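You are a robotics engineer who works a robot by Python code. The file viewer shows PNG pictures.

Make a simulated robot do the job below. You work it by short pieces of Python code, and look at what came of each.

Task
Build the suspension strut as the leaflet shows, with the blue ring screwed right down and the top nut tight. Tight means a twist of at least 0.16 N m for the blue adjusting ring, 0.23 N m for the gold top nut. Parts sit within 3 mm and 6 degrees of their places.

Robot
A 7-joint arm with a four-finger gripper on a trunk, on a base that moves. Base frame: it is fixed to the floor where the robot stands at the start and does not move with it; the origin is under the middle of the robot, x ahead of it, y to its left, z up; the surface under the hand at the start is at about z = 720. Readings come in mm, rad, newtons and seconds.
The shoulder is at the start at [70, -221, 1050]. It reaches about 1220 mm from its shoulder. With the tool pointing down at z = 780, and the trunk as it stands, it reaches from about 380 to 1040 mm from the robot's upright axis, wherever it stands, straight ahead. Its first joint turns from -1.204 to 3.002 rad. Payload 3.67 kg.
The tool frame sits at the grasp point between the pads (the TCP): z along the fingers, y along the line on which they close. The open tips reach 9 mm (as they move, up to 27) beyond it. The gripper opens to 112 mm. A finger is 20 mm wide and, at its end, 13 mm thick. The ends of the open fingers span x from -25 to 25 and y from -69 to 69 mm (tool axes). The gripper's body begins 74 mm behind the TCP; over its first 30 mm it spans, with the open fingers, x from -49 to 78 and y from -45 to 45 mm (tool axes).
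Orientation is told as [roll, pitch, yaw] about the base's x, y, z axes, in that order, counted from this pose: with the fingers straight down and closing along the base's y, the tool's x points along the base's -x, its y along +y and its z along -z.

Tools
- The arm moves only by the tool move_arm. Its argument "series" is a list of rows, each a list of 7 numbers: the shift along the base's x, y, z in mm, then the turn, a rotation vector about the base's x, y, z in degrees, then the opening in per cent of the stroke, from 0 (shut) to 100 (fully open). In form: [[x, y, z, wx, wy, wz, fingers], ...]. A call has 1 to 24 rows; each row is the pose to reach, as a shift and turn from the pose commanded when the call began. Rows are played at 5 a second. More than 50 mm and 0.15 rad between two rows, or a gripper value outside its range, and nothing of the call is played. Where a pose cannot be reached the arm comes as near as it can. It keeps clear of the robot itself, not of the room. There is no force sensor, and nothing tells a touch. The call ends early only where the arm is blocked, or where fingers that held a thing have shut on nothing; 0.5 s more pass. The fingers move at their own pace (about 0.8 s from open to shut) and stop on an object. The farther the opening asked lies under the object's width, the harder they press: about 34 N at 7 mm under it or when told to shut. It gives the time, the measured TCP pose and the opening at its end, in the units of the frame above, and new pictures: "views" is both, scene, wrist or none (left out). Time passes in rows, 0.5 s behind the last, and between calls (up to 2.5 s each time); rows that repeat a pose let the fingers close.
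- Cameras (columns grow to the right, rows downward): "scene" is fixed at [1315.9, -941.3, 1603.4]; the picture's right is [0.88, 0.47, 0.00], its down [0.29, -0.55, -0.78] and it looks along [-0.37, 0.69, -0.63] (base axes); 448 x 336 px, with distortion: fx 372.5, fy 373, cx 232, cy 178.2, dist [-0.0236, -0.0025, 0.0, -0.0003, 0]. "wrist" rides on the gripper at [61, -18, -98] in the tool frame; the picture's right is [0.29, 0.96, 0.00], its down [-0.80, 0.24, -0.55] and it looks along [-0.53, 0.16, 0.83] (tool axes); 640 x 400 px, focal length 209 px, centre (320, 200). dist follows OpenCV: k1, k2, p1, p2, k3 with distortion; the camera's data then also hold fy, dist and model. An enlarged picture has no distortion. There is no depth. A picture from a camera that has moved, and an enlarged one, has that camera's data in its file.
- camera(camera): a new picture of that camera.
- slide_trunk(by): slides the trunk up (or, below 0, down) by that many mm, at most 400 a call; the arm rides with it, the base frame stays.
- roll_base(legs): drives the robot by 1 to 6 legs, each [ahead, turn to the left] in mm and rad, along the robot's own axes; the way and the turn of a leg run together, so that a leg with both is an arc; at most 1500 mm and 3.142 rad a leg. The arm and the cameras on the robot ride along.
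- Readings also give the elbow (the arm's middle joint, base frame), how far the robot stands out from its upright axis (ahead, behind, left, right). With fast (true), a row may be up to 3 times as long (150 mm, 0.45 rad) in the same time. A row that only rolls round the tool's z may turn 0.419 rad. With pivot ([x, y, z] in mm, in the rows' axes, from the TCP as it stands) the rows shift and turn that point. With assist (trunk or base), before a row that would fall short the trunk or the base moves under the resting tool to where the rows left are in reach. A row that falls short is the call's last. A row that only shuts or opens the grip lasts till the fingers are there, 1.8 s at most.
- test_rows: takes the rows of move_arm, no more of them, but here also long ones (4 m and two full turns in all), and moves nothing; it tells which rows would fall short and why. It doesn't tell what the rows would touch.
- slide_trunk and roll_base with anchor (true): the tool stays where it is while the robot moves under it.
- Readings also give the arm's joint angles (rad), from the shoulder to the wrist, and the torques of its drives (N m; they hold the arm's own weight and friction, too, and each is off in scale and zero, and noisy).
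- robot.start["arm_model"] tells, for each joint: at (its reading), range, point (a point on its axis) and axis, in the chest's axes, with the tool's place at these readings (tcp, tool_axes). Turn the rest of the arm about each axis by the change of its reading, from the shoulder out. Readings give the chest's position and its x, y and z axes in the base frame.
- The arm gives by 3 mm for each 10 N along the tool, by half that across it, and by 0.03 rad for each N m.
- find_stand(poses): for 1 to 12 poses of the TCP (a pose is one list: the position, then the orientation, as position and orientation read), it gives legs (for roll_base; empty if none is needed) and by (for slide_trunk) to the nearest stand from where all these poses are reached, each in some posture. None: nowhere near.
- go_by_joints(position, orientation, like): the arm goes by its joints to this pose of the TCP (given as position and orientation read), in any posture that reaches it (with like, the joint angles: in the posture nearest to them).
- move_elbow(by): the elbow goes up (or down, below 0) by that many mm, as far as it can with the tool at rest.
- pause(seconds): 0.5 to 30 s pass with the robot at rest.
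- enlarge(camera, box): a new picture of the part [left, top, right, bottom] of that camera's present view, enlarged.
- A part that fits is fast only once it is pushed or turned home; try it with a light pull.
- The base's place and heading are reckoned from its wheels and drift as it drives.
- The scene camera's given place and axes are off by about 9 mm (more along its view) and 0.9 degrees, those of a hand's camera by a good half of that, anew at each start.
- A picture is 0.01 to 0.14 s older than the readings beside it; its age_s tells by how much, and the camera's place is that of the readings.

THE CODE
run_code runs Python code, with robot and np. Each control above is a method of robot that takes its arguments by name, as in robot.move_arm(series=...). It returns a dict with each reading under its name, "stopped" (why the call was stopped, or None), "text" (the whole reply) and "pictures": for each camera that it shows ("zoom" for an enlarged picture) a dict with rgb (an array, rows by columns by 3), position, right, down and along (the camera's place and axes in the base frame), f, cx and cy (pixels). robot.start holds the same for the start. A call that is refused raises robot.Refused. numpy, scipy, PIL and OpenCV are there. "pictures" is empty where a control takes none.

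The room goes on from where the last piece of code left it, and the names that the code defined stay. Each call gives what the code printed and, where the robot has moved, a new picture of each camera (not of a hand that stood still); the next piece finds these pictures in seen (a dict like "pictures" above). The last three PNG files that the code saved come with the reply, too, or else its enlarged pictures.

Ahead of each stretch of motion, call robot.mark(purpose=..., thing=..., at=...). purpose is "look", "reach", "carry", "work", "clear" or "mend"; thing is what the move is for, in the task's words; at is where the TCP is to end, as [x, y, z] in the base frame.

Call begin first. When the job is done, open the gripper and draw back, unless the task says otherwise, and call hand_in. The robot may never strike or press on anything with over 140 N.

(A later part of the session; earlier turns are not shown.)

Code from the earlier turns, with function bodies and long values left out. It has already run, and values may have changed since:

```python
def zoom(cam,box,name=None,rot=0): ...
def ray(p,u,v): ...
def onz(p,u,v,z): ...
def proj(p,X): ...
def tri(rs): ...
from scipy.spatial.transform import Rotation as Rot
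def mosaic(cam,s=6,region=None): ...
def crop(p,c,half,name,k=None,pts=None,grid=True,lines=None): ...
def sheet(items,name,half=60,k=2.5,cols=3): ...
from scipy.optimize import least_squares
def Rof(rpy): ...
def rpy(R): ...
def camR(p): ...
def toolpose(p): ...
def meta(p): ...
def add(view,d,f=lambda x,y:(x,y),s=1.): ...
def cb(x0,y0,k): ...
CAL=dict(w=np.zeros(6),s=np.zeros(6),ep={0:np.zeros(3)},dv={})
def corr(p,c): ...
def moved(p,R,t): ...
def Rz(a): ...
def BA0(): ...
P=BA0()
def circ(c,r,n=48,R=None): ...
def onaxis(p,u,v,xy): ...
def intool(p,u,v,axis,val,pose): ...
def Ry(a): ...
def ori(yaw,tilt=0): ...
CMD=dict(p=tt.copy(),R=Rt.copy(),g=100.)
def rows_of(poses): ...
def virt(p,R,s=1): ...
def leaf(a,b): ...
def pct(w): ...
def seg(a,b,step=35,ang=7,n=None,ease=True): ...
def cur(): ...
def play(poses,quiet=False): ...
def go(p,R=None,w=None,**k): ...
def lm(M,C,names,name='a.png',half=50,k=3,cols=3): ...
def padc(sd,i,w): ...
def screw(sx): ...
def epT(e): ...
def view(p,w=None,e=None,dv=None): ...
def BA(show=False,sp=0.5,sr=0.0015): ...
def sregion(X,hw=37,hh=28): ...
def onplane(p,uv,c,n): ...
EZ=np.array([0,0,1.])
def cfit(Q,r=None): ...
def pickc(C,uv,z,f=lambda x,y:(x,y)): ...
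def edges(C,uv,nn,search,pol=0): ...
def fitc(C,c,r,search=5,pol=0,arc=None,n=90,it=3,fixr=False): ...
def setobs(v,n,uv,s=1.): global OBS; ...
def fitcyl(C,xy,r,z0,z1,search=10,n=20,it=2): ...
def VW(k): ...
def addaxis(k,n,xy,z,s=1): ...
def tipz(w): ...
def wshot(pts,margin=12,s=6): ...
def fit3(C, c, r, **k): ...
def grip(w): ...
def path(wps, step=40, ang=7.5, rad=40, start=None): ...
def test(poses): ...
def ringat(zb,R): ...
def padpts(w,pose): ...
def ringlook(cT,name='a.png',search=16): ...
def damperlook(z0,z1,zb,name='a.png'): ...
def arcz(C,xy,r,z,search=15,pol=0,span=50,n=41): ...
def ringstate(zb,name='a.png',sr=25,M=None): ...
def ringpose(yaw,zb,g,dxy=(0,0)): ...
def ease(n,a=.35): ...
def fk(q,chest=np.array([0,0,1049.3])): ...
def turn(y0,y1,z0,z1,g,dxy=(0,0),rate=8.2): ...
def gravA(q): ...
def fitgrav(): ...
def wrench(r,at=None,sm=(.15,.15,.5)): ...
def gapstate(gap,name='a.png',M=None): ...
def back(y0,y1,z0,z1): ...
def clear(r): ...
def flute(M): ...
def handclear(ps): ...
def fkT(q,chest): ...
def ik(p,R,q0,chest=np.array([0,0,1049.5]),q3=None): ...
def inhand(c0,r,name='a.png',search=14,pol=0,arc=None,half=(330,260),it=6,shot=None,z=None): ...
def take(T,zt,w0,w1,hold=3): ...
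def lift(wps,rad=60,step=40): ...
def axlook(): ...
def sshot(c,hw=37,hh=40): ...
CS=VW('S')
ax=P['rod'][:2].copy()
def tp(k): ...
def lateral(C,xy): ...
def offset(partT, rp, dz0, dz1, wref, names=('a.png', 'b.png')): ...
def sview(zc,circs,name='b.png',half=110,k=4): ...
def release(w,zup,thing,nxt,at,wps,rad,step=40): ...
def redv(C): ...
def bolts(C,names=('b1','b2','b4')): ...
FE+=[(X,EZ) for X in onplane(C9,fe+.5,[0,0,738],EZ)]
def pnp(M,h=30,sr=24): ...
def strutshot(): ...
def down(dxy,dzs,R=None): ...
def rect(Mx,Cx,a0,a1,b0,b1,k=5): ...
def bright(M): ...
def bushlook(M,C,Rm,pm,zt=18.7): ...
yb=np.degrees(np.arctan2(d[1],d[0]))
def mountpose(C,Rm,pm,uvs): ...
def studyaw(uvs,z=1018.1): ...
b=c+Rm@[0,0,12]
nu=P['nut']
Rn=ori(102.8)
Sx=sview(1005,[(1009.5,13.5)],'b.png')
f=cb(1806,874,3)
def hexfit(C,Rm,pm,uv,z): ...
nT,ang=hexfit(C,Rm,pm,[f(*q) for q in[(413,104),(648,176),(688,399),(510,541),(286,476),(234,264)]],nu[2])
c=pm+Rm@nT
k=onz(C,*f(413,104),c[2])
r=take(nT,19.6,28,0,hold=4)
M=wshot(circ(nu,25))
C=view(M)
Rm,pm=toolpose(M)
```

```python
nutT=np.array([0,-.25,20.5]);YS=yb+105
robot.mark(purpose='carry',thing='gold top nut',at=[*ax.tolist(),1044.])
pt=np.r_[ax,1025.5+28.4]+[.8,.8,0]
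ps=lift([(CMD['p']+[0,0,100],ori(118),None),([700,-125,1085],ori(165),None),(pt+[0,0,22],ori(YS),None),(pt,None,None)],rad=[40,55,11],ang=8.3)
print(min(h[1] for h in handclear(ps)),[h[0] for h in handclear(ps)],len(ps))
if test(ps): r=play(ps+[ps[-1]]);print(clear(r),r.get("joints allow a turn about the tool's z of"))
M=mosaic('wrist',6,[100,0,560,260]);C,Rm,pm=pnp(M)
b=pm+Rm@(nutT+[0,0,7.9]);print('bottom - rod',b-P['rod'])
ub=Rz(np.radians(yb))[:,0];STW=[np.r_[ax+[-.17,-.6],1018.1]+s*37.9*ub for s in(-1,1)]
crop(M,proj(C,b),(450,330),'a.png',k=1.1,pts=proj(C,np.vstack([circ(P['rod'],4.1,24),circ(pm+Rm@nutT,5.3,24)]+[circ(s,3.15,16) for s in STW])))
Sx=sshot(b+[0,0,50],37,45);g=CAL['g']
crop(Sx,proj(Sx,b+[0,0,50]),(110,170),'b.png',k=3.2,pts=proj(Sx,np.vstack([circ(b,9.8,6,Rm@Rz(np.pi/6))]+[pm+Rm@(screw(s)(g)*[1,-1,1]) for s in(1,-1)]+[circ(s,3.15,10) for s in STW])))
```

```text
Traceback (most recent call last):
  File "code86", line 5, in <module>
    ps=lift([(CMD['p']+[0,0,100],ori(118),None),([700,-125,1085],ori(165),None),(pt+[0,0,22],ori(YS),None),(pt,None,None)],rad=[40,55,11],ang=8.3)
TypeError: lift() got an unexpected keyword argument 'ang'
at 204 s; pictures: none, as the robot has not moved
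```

```python
ps=lift([(CMD['p']+[0,0,100],ori(118),None),([700,-125,1085],ori(165),None),(pt+[0,0,22],ori(YS),None),(pt,None,None)],rad=[40,55,11])
print(min(h[1] for h in handclear(ps)),[h[0] for h in handclear(ps)],len(ps))
assert min(h[1] for h in handclear(ps))>22
if test(ps): r=play(ps+[ps[-1]]);print(clear(r),r.get("joints allow a turn about the tool's z of"))
M=mosaic('wrist',6,[100,0,560,260]);C,Rm,pm=pnp(M)
b=pm+Rm@(nutT+[0,0,7.9]);print('bottom - rod',b-P['rod'])
ub=Rz(np.radians(yb))[:,0];STW=[np.r_[ax+[-.17,-.6],1018.1]+s*37.9*ub for s in(-1,1)]
crop(M,proj(C,b),(450,330),'a.png',k=1.1,pts=proj(C,np.vstack([circ(P['rod'],4.1,24),circ(pm+Rm@nutT,5.3,24)]+[circ(s,3.15,16) for s in STW])))
Sx=sshot(b+[0,0,50],37,45);g=CAL['g']
crop(Sx,proj(Sx,b+[0,0,50]),(110,170),'b.png',k=3.2,pts=proj(Sx,np.vstack([circ(b,9.8,6,Rm@Rz(np.pi/6))]+[pm+Rm@(screw(s)(g)*[1,-1,1]) for s in(1,-1)]+[circ(s,3.15,10) for s in STW])))
```

```text
40 [90, 90, 91, 93, 96, 90, 82, 75, 69, 66, 61, 53, 38, 44, 48, 44] 16
t 207.2 cmd [ 802.89  -69.02 1053.9 ] read-cmd [-0.49 -0.78 -0.6 ] cam-cmd [-0.34 -0.56 -0.98] rot mrad read [-0.  -1.  -0.5] cam [-0.2 -2.9  1.5] w 13.4
   q [2.354, 0.342, 0.621, 2.023, -0.981, -0.819, -2.021] tau [32.44, -3.9, 9.88, -4.37, -0.42, -0.12, -0.08] chest [159.2, -0.3, 1258.6]
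arm axis to rod 254, to leaflet 346 [3.316, -1.047]
pnp n 36 res 0.60 tool-cmd [-0.32 -1.73 -1.3 ] rot [4.86 3.13 2.96]
bottom - rod [ 0.4  -0.54  4.18]
a.png origin 1532 698 k 1.1
b.png origin 1218 444 k 3.2
at 207 s; pictures: scene, wrist, a.png, b.png
```

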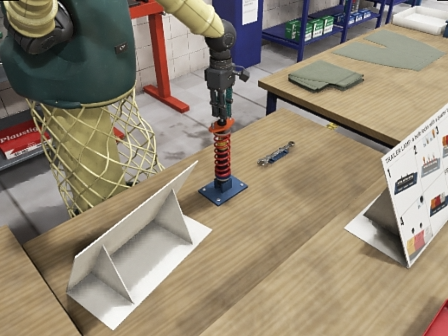

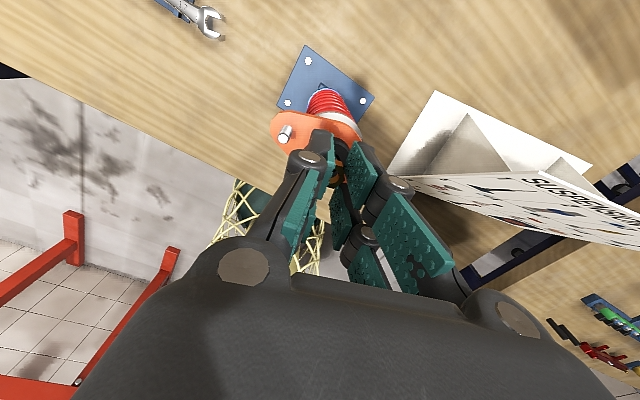

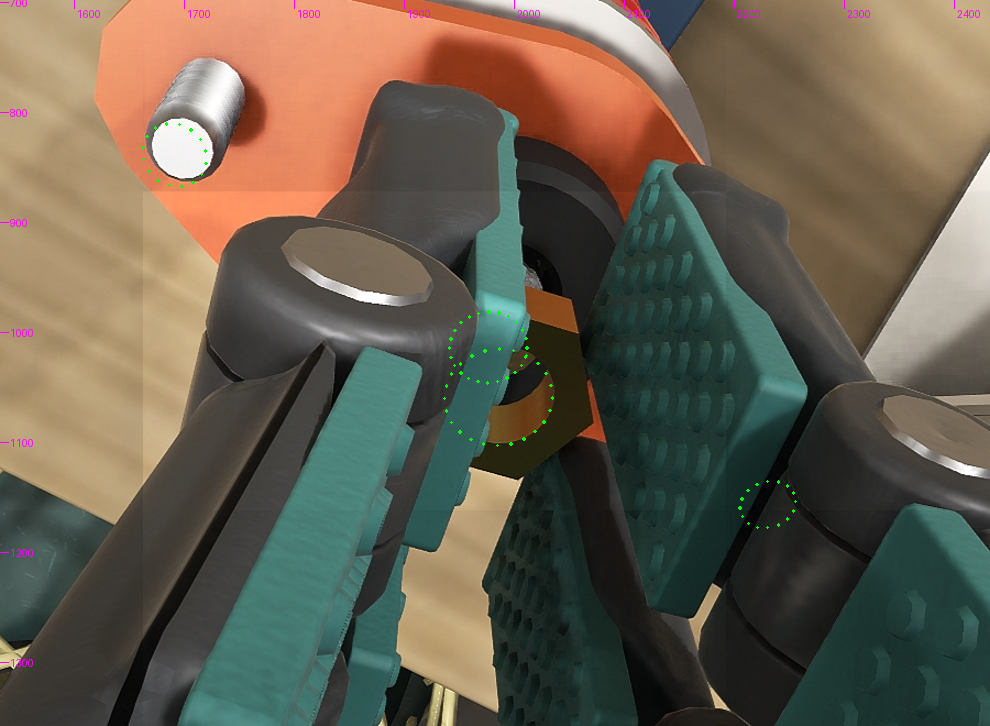

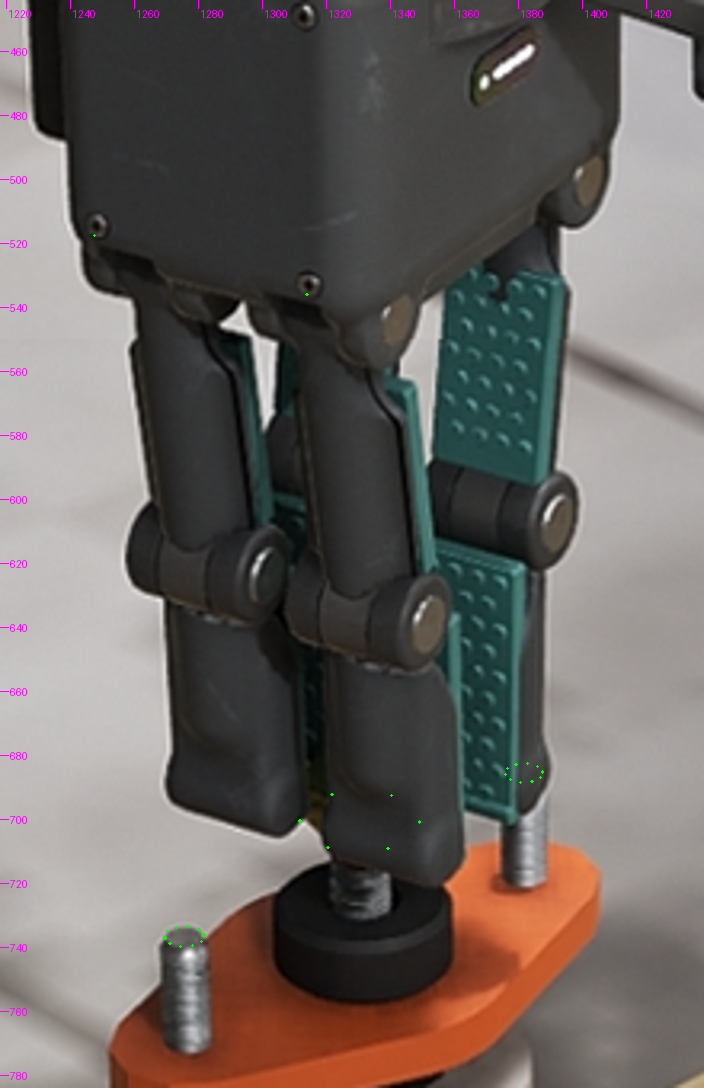

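```python
FEall=FE;FE=[f_ for f_ in FEall if f_[1][2]==1 and any(np.allclose(f_[0],P[n]) for n in('b1','b2','b3','b4','sp1','sp2'))]
C_,R_,p_=pnp(M)
fw_=cb(1532,698,1.1);fs_=cb(1218,444,3.2)
def joint(M,wobs,sobs):
    m=meta(M);R0_,t0_=toolpose(M)
    def res(d):
        C=view(m,dv=d);R=Rot.from_rotvec(d[3:]).as_matrix()@R0_;t=t0_+d[:3]
        return np.concatenate([(proj(C,X)-uv)/s for X,uv,s in wobs]+[(proj(CS,t+R@T)-uv)/s for T,uv,s in sobs]+[d[:3]/1.5,d[3:]/.002])
    s=least_squares(res,np.zeros(6),x_scale=[1,1,1,.003,.003,.003]);d=s.x;print('res',s.fun[:-6].round(1))
    R=Rot.from_rotvec(d[3:]).as_matrix()@R0_;t=t0_+d[:3];print('tool-cmd',t-CMD['p'],1e3*Rot.from_matrix(R@CMD['R'].T).as_rotvec())
    return view(M,dv=d),R,t
wobs=[(P[n],proj(C_,P[n]),1) for n in('b2','b3','b4')]+[(STW[1],fw_(182.5,148.5),1.5)]
sobs=[(screw(-1)(g)*[1,-1,1],fs_(96.5,225.5),.6),(screw(1)(g)*[1,-1,1],fs_(308.5,285),.6),(padc(-1,0,13.4)(g),fs_(516,824),1.5)]
C,Rm,pm=joint(M,wobs,sobs);b=pm+Rm@(nutT+[0,0,7.9]);print('bottom - rod',b-P['rod'])
crop(bright(M),proj(C,b),(110,110),'a.png',k=4,pts=proj(C,np.vstack([circ(P['rod'],4.1,36),circ(pm+Rm@nutT,5.3,36),circ(b,5.3,36)])))
```

```text
pnp n 6 res 0.11 tool-cmd [-1.99 -0.19 -0.51] rot [-0.08 -1.58  0.7 ]
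res [-0.4  0.6 -0.2 -0.1 -0.4 -0.4  0.8  1.3 -1.3  0.2 -0.9 -0.3 -0.4 -0.8]
tool-cmd [-0.87 -0.85 -0.54] [1.62 1.73 2.2 ]
bottom - rod [-0.11  0.24  4.94]
a.png origin 1872 918 k 4
at 207 s; pictures: a.png
```

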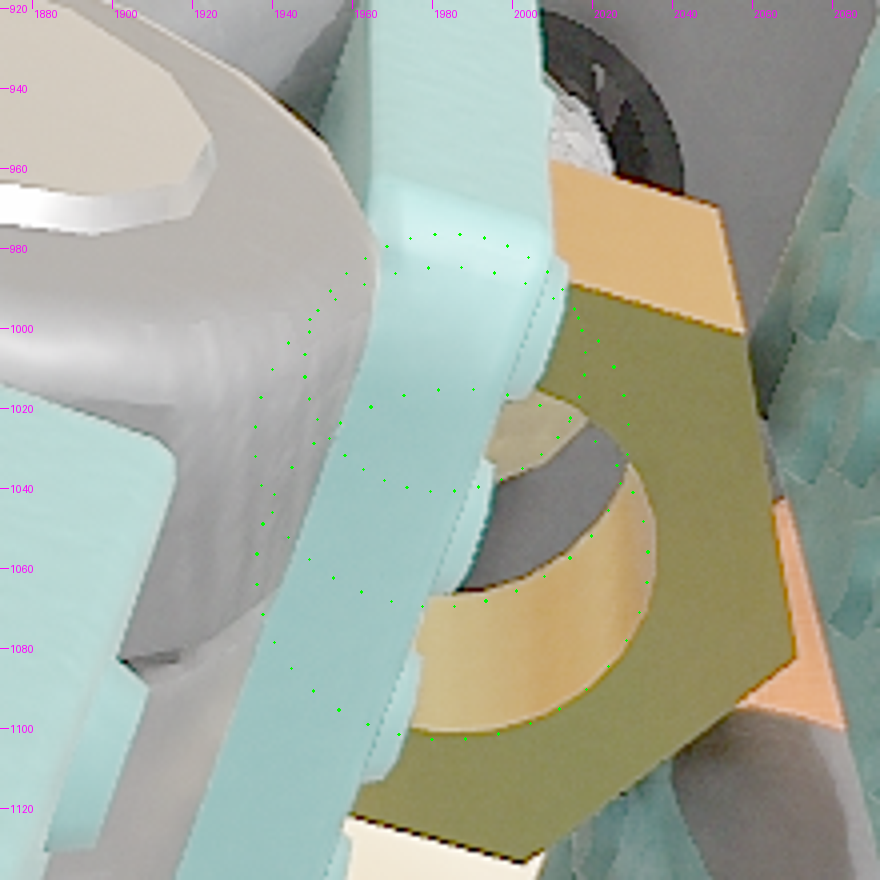

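```python
def nutlook(name='a.png',zt=None):
    M=wshot(np.vstack([circ([*ax,1018],44),circ([*ax,997],50)]),margin=4);C=view(M);Rm,pm=toolpose(M);Cb=dict(C,rgb=bright(M)['rgb'])
    zt=pm[2]-1020 if zt is None else zt
    crop(Cb,proj(C,pm+Rm@[0,0,24]),(110,110),name,k=4,pts=proj(C,np.vstack([circ(pm+Rm@[0,-.25,zt],4.1,36),circ(pm+Rm@nutT,5.3,36)])))
    print('rod top drawn at tool z',round(zt,2));return M,C,Rm,pm
r=down([.1,-.1],[1.5,3.5,5,6.5,8,9.5])
M,C,Rm,pm=nutlook()
```

```text
t 208.8 cmd [ 802.99  -69.12 1044.4 ] read-cmd [ 0.71 -1.58  0.2 ] cam-cmd [-0.07 -0.95 -0.37] rot mrad read [ 2.  -1.1 -2.5] cam [ 2.  -3.9 -0.1] w 13.4
   q [2.339, 0.346, 0.623, 2.023, -1.0, -0.81, -2.009] tau [32.47, -2.64, 8.59, -3.87, -0.16, -0.78, 0.03] chest [159.3, 0.1, 1258.6]
wrench [ 1.83  2.61 -0.54  0.    0.04  0.06]
a.png origin 1876 936 k 4
rod top drawn at tool z 24.03
at 209 s; pictures: scene, wrist, a.png
```

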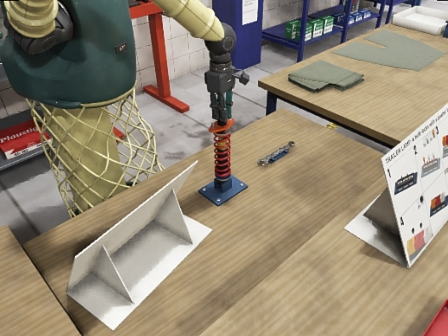

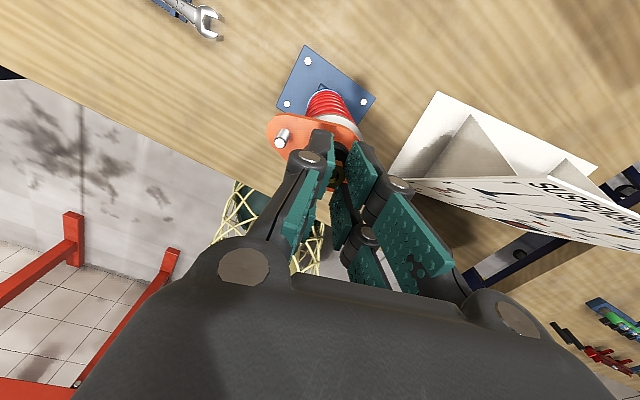

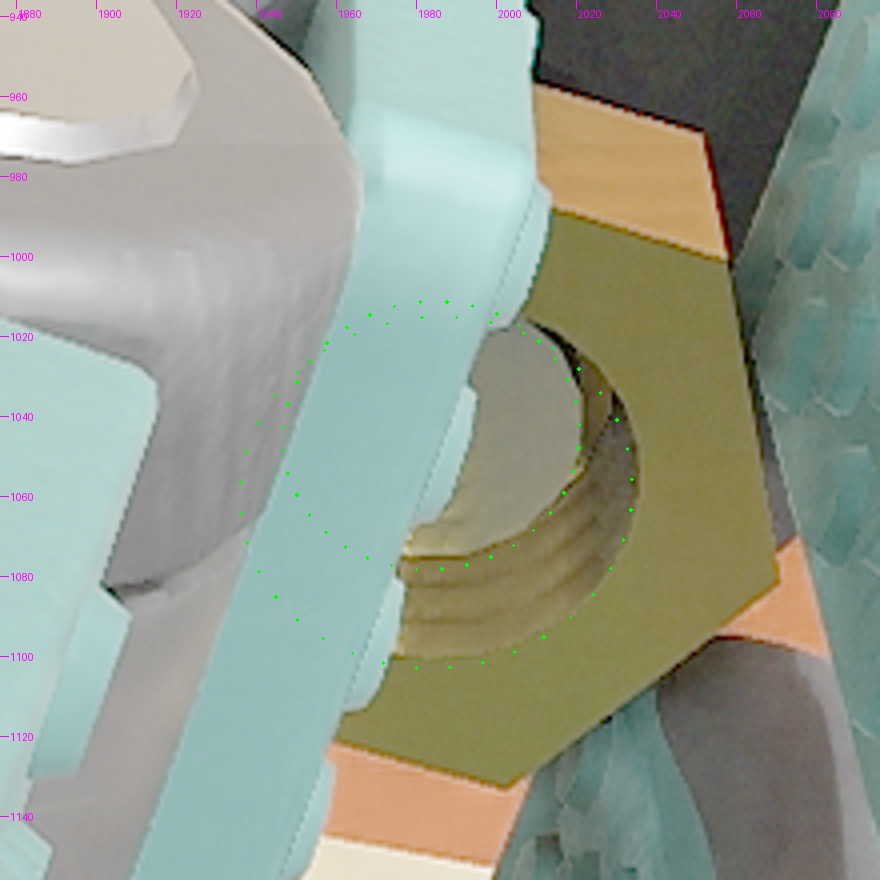

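```python
NXY=CMD['p'][:2].copy()
def spin(y0,y1,z0,z1,g,rate=20):
    n=2
    while np.diff(np.r_[0,ease(n)]).max()*abs(y1-y0)>rate:n+=1
    return [(np.r_[NXY,z0+(z1-z0)*s],ori(y0+(y1-y0)*s),g) for s in ease(n)]
def mountcheck(name='b.png'):
    Sx=sshot([*ax,1020],37,28)
    ol=np.array([[-42.4,-12.3],[-48.7,-7.6],[-50.9,0],[-48.6,7.6],[-42.4,12.3],[42.4,-12.3],[48.7,-7.6],[50.9,0],[48.6,7.6],[-6.3,-25.3],[0,-26],[6.3,-25.3]])
    Q=np.c_[ol,np.zeros(len(ol))]@Rz(np.radians(yb)).T+np.r_[ax+[-.17,-.6],997.5]
    crop(Sx,proj(Sx,[*ax,1015]),(100,80),name,k=4.5,pts=proj(Sx,np.vstack([Q,Q-[0,0,8]]+[circ(s,3.15,10) for s in STW])));return Sx
robot.mark(purpose='work',thing='gold top nut',at=[*NXY.tolist(),1041.5])
z=CMD['p'][2]
r=play([(np.r_[NXY,z-1.2],CMD['R'],0.),(np.r_[NXY,z-2.2],CMD['R'],0.)]+spin(YS,YS-120,z-2.2,z-2.8,0.));print(wrench(r))
M,C,Rm,pm=nutlook();Sx=mountcheck()
```

```text
t 211.2 cmd [ 802.99  -69.12 1041.6 ] read-cmd [ 0.61 -0.28  2.8 ] cam-cmd [ 0.94 -1.63  3.45] rot mrad read [3.6 0.1 1.9] cam [4.1 0.  3.5] w 13.4
   q [2.519, -0.012, 0.302, 2.021, -0.316, -0.536, -0.473] tau [28.58, 1.27, 0.91, -5.99, -0.59, -0.73, -0.09] chest [159.2, 0.4, 1258.5]
[ 0.03  3.26  2.53  0.11 -0.11 -0.05]
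a.png origin 1876 936 k 4
rod top drawn at tool z 25.05
b.png origin 1230 635 k 4.5
at 211 s; pictures: scene, wrist, a.png, b.png
```

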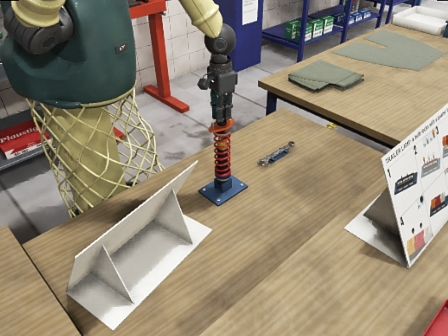

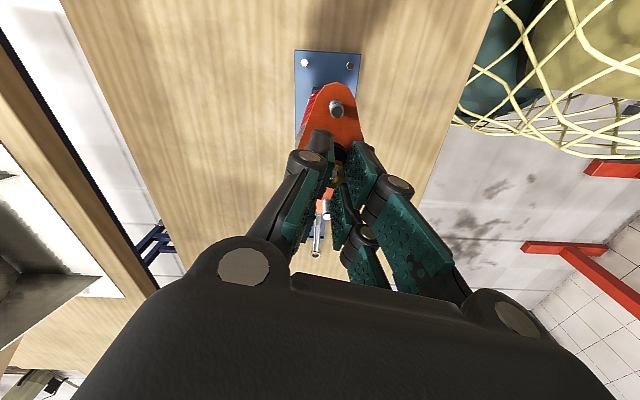

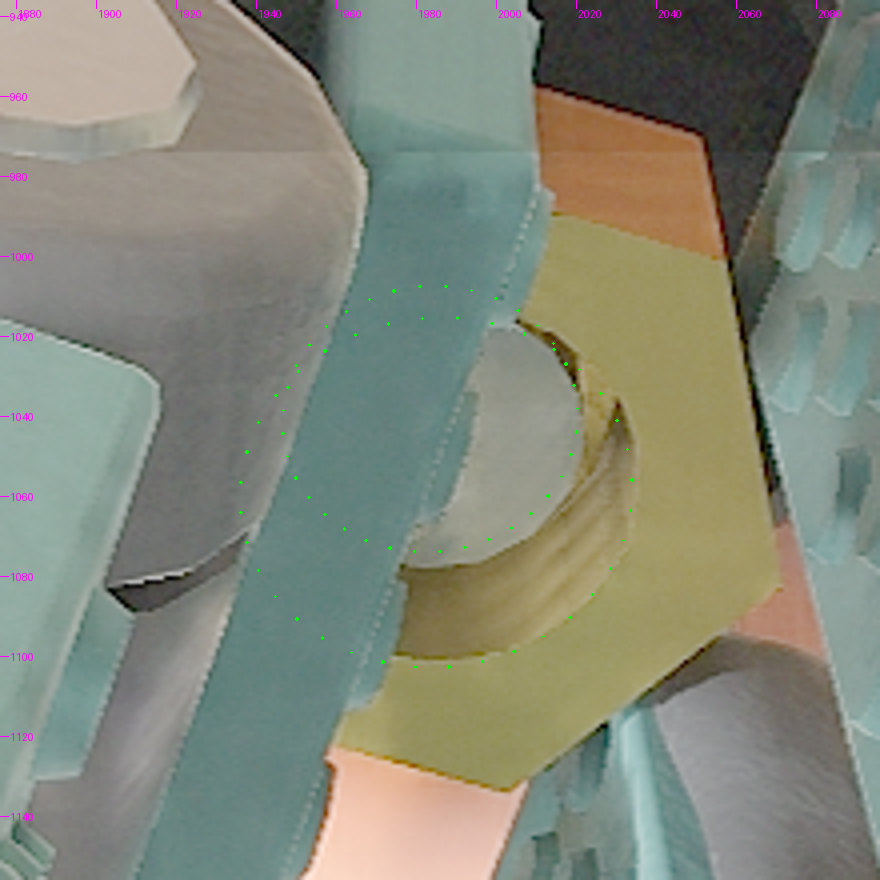

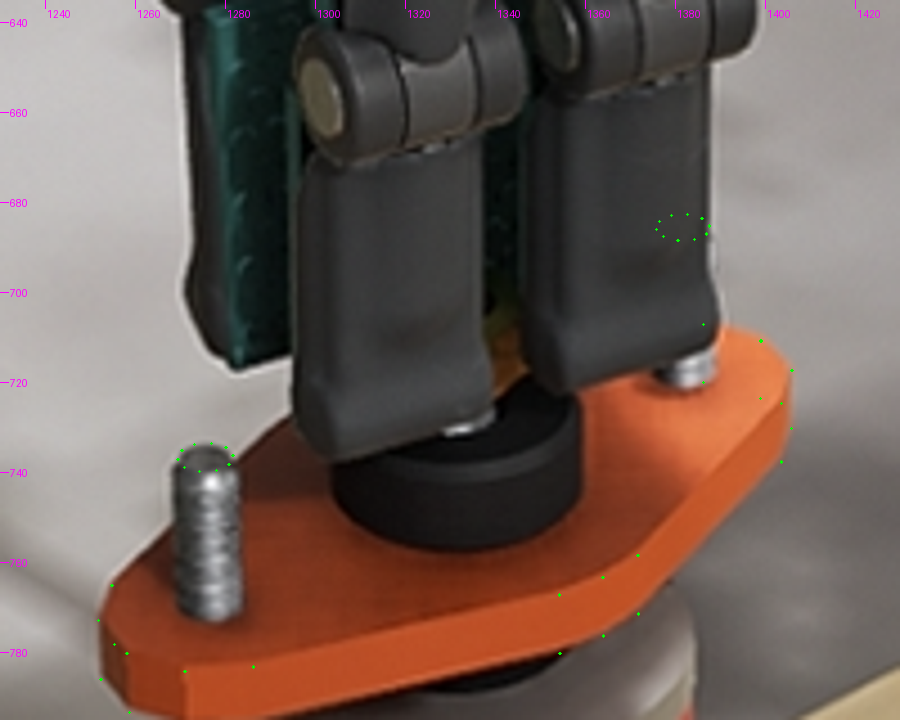

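```python
def nutdepth(M,guess):
    # height of the nut's top over the rod tip, from the far edges of both
    C=view(M);Rm,pm=toolpose(M);Cb=dict(C,rgb=bright(M)['rgb']);out=[]
    c,_=fitc(Cb,pm+Rm@[.1,-.25,20.5+guess],4.1,6,arc=[(190,260)],fixr=True,it=1,n=40);e=fitc.e
    o=Rm.T@(C['position']-pm);D=np.array([Rm.T@ray(C,*q)[1] for q in e])
    # nut position from its far flat
    X=pm+np.array([[-8.5,y,20.5] for y in np.linspace(0.5,4,10)])@Rm.T;uv=proj(C,X);nn=proj(C,X-Rm[:,0])-uv;nn/=np.linalg.norm(nn,axis=1)[:,None]
    e2,m=edges(Cb,uv,nn,9);D2=np.array([Rm.T@ray(C,*q)[1] for q in e2]);zn=np.median(o[2]+D2[:,2]*(-8.4-o[0])/D2[:,0])
    zr=least_squares(lambda z:np.linalg.norm((o+D*((z[0]-o[2])/D[:,2])[:,None])[:,:2]-[.1,-.2],axis=1)-4.1,[20.5+guess],loss='soft_l1',f_scale=.05).x[0]
    return 'nut top tool z %.2f, rod tip %.2f, nut over tip %.2f'%(zn,zr,zr-zn)
print(nutdepth(M,3.2))
YE=YS-300
r=play(spin(YS-120,YE,1042.7,1042.0,0.));print(wrench(r),clear(r))
M,C,Rm,pm=nutlook();print(nutdepth(M,2.5));Sx=mountcheck()
```

```text
nut top tool z 20.72, rod tip 23.92, nut over tip 3.19
t 213.7 cmd [ 802.99  -69.12 1042.  ] read-cmd [ 0.01 -0.58  2.5 ] cam-cmd [ 0.17 -1.37  1.29] rot mrad read [ 1.7 -4.7 -8.6] cam [ 1.7 -5.8 -6.1] w 13.4
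   q [2.569, -0.236, 0.148, 2.023, 0.234, -0.52, 2.201] tau [26.99, 5.31, -2.51, -5.52, -0.65, 0.0, -0.09] chest [158.9, 0.2, 1258.3]
[-0.87  2.53  4.44  0.08 -0.03 -0.07] arm axis to rod 245, to leaflet 338
a.png origin 1876 936 k 4
rod top drawn at tool z 23.29
nut top tool z 20.78, rod tip 23.10, nut over tip 2.32
b.png origin 1230 635 k 4.5
at 214 s; pictures: scene, wrist, a.png, b.png
```

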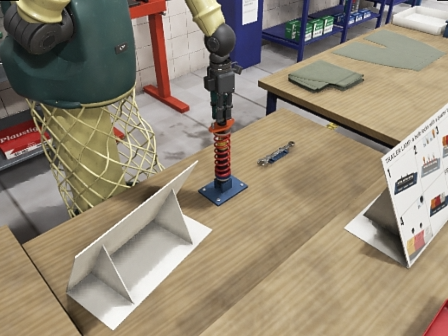

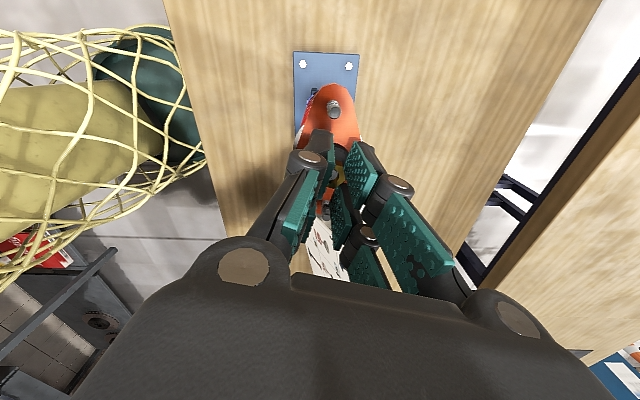

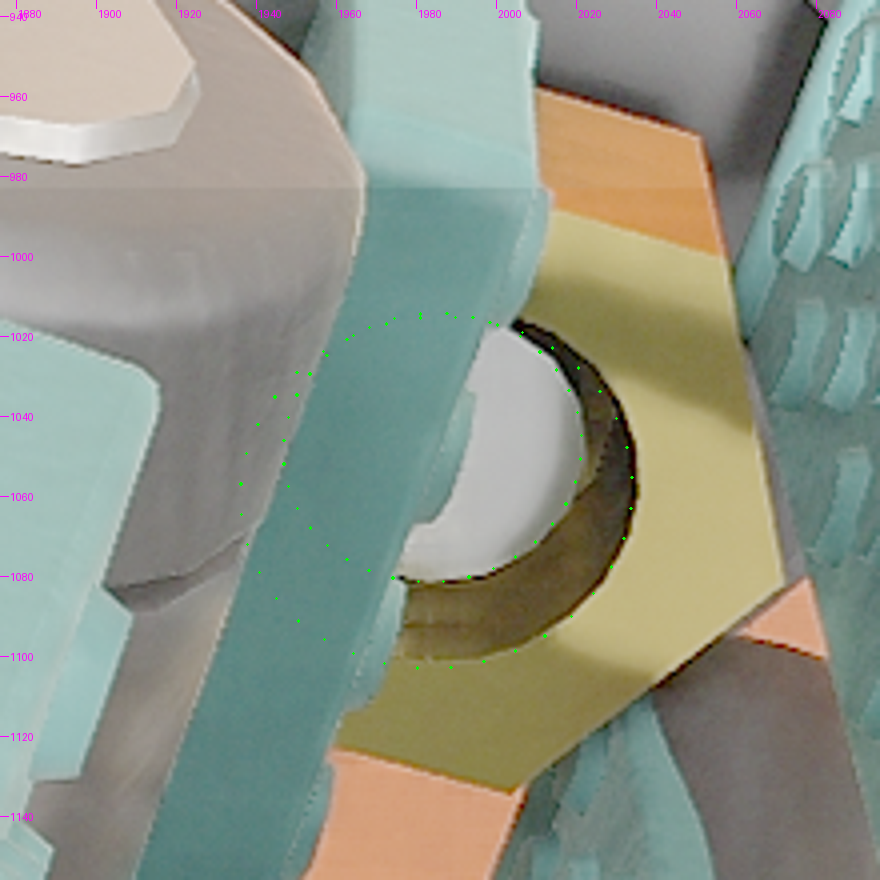

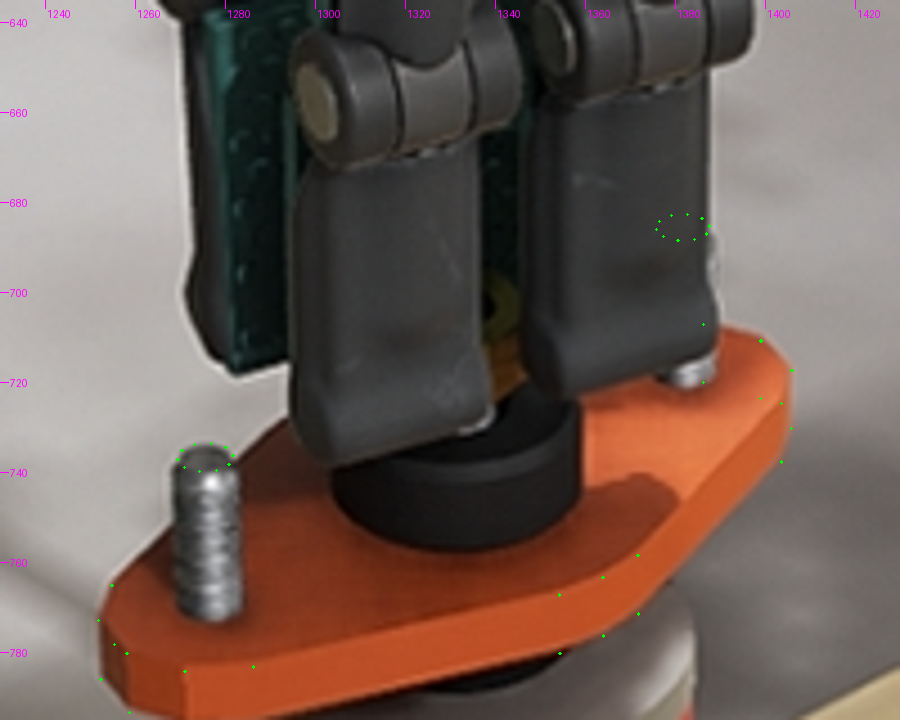

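```python
NO=pct(25)
def rewind(y0,y1,zg):
    robot.mark(purpose='reach',thing='gold top nut',at=[*NXY.tolist(),float(zg)])
    z=CMD['p'][2]
    r=play([(np.r_[NXY,z],CMD['R'],NO)],quiet=True)
    if r['grip_width']<22: r=play([cur()],quiet=True)
    assert r['grip_width']>22
    R=ori(y1)
    ps=[(np.r_[NXY,(z+1048)/2+1],CMD['R'],NO)]+spin(y0,y1,1048,1048,NO,rate=23)+[(np.r_[NXY,(1048+zg)/2-1],R,NO),(np.r_[NXY,zg],R,NO)]+[(np.r_[NXY,zg],R,0.)]*2
    r=play(ps)
    if r['grip_width']>18: r=play([cur()])
    return r
over=2.32;zg=1020+over+20.1
r=rewind(YE,YS,zg);M,C,Rm,pm=nutlook('c.png');print(nutdepth(M,over))
assert r['grip_width']<15
robot.mark(purpose='work',thing='gold top nut',at=[*NXY.tolist(),zg-1.3])
r=play(spin(YS,YE,zg,zg-1.35,0.));print(wrench(r))
M,C,Rm,pm=nutlook();print(nutdepth(M,over-1.3));Sx=mountcheck()
```

```text
t 218.6 cmd [ 802.99  -69.12 1042.42] read-cmd [ 1.51 -0.08  0.98] cam-cmd [ 0.83 -1.32  0.58] rot mrad read [-3.   0.1  4.5] cam [-1.3  1.3  7.1] w 13.5
   q [2.15, 0.525, 0.88, 2.019, -1.234, -1.054, -1.871] tau [34.74, -2.74, 11.04, -5.02, -1.16, -0.66, -0.12] chest [158.8, -1.1, 1256.7]
c.png origin 1876 936 k 4
rod top drawn at tool z 23.0
nut top tool z 20.37, rod tip 22.75, nut over tip 2.38
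t 222.3 cmd [ 802.99  -69.12 1041.07] read-cmd [ 1.21 -0.28  0.73] cam-cmd [ 0.07 -1.4   0.52] rot mrad read [ 2.5 -1.6 -3.6] cam [ 2.1 -4.6 -2.5] w 13.5
   q [2.56, -0.209, 0.164, 2.023, 0.173, -0.511, 2.25] tau [29.54, 3.79, -2.08, -6.43, -0.92, 0.5, -0.06] chest [159.2, 1.7, 1259.6]
[-2.42  2.77  2.64  0.2   0.09 -0.11]
a.png origin 1876 936 k 4
rod top drawn at tool z 21.59
nut top tool z 20.37, rod tip 21.34, nut over tip 0.97
b.png origin 1230 635 k 4.5
at 222 s; pictures: scene, wrist, c.png, a.png, b.png
```

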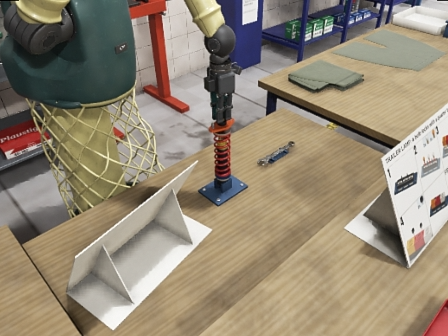

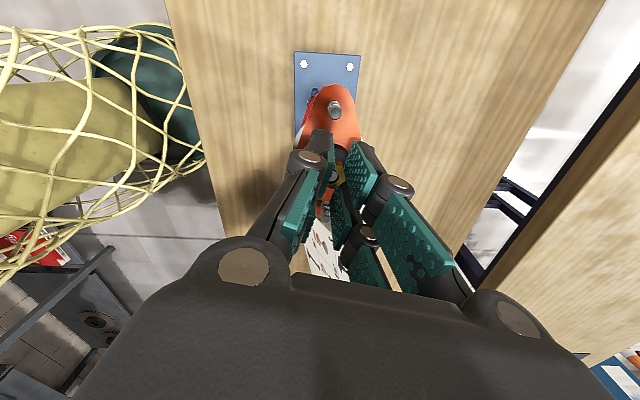

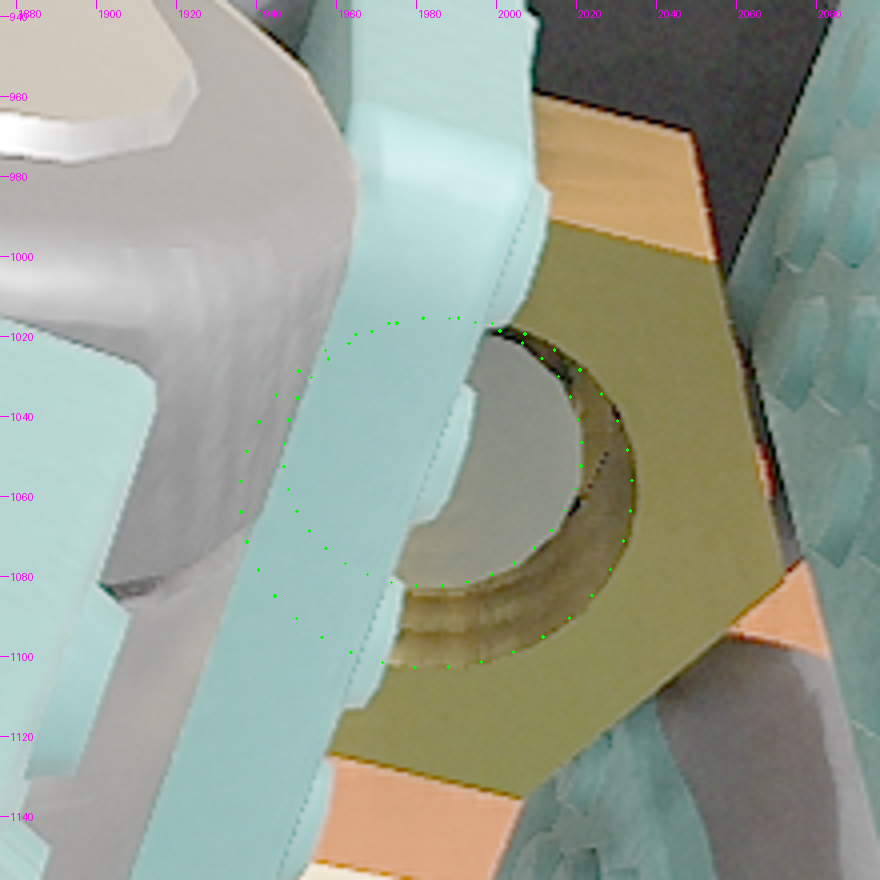

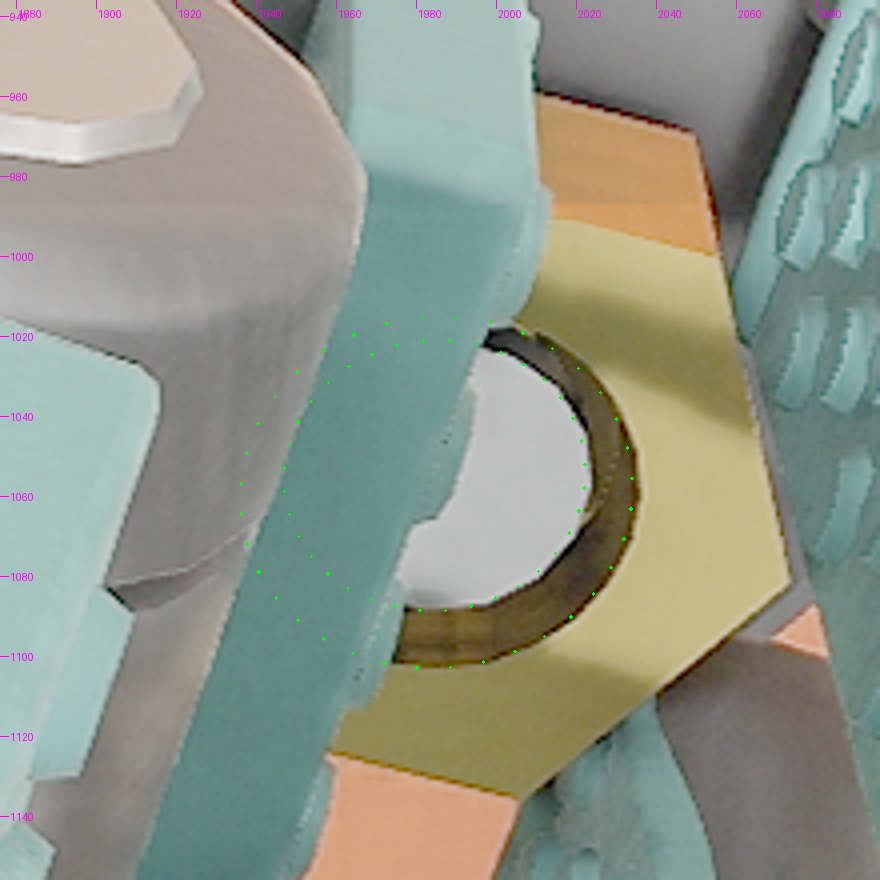

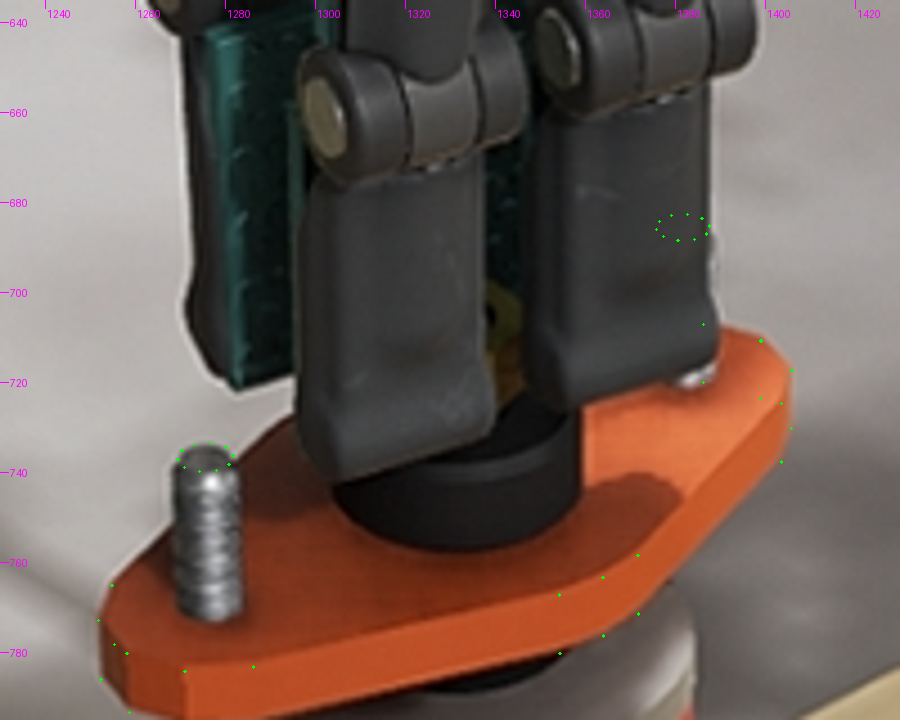

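```python
NXY=NXY+[-.2,.4]
over=0.97;zg=1020+over+20.0
r=rewind(YE,YS,zg);print(clear(r));assert r['grip_width']<15
robot.mark(purpose='work',thing='gold top nut',at=[*NXY.tolist(),zg-1.3])
r=play(spin(YS,YE,zg,zg-1.3,0.));print(wrench(r))
M,C,Rm,pm=nutlook();print(nutdepth(M,over-1.35));Sx=mountcheck()
```

```text
t 227.6 cmd [ 802.79  -68.72 1040.97] read-cmd [ 0.61 -0.78 -1.07] cam-cmd [ 0.52 -1.8  -0.54] rot mrad read [-0.  -1.  -0.5] cam [-1.2 -4.7  0.6] w 13.6
   q [2.136, 0.532, 0.89, 2.023, -1.251, -1.059, -1.854] tau [33.93, -5.46, 12.46, -4.06, -0.43, -0.33, -0.02] chest [158.7, 0.2, 1259.1]
arm axis to rod 243, to leaflet 336
t 231.4 cmd [ 802.79  -68.72 1039.67] read-cmd [ 1.21 -0.48 -0.37] cam-cmd [ 0.17 -0.47 -0.8 ] rot mrad read [ 1.7 -1.1 -3.6] cam [ 4.5 -3.6 -2.5] w 13.6
   q [2.555, -0.195, 0.175, 2.023, 0.138, -0.51, 2.279] tau [29.29, 5.42, 0.19, -7.73, -0.35, 0.04, -0.17] chest [159.5, -0.3, 1258.0]
[-1.31 -0.9   0.32  0.05 -0.09 -0.15]
a.png origin 1876 936 k 4
rod top drawn at tool z 18.87
nut top tool z 19.22, rod tip 18.90, nut over tip -0.32
b.png origin 1230 635 k 4.5
at 231 s; pictures: scene, wrist, a.png, b.png
```

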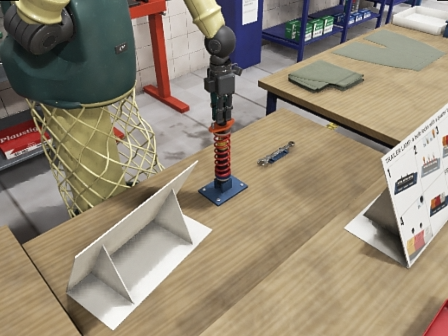

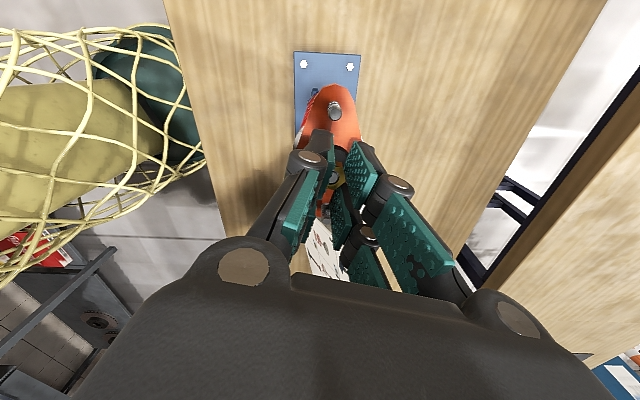

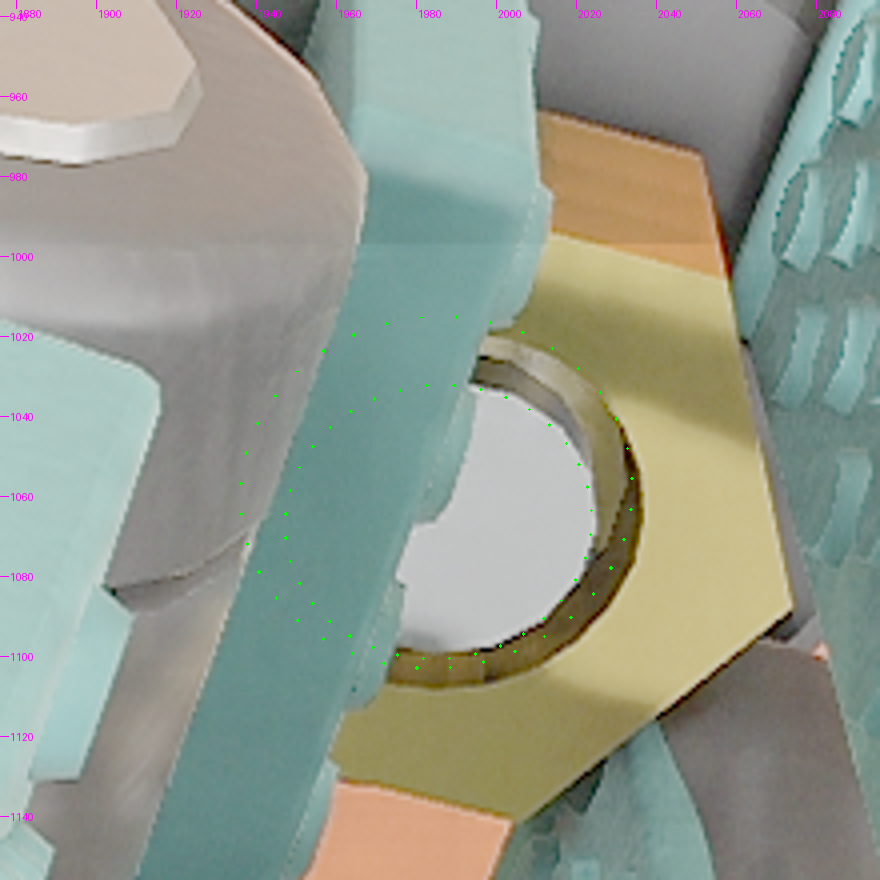

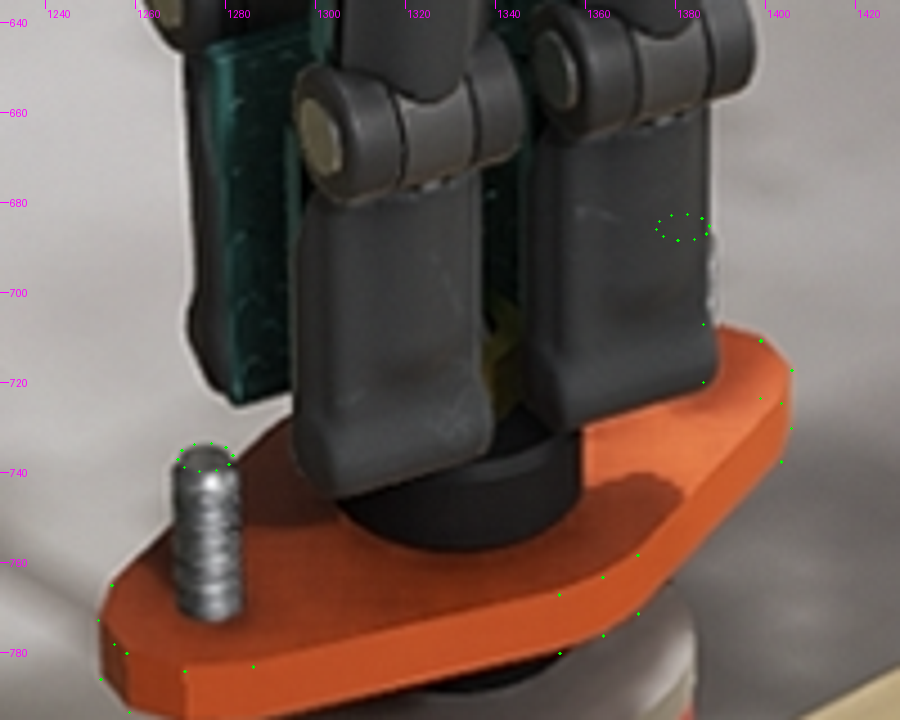

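```python
over=-0.32;zg=1020+over+20.9
r=rewind(YE,YS,zg);assert r['grip_width']<15
robot.mark(purpose='work',thing='gold top nut',at=[*NXY.tolist(),zg-1.3])
r=play(spin(YS,YE,zg,zg-1.3,0.));print(wrench(r))
M,C,Rm,pm=nutlook();print(nutdepth(M,over-1.35));Sx=mountcheck()
```

```text
t 236.7 cmd [ 802.79  -68.72 1040.58] read-cmd [ 1.51 -1.88 -0.08] cam-cmd [ 0.8  -1.03 -0.4 ] rot mrad read [-0.1 -3.   2.5] cam [-0.  -5.1  3. ] w 13.3
   q [2.135, 0.534, 0.894, 2.023, -1.257, -1.061, -1.854] tau [33.06, -4.77, 12.22, -2.97, 0.1, -0.48, -0.04] chest [159.8, -0.6, 1258.3]
t 240.6 cmd [ 802.79  -68.72 1039.28] read-cmd [ 0.71 -1.78  0.02] cam-cmd [ 1.38 -0.77 -0.03] rot mrad read [ 1.4 -3.3  0.4] cam [ 3.  -3.7  0.7] w 13.3
   q [2.548, -0.175, 0.188, 2.023, 0.079, -0.501, 2.328] tau [31.03, 4.96, -0.65, -7.86, -0.41, 0.21, -0.17] chest [158.6, 0.8, 1260.0]
[-1.76  0.45 -1.34  0.03 -0.03 -0.13]
a.png origin 1876 936 k 4
rod top drawn at tool z 19.25
nut top tool z 19.19, rod tip 18.36, nut over tip -0.84
b.png origin 1230 635 k 4.5
at 241 s; pictures: scene, wrist, a.png, b.png
```

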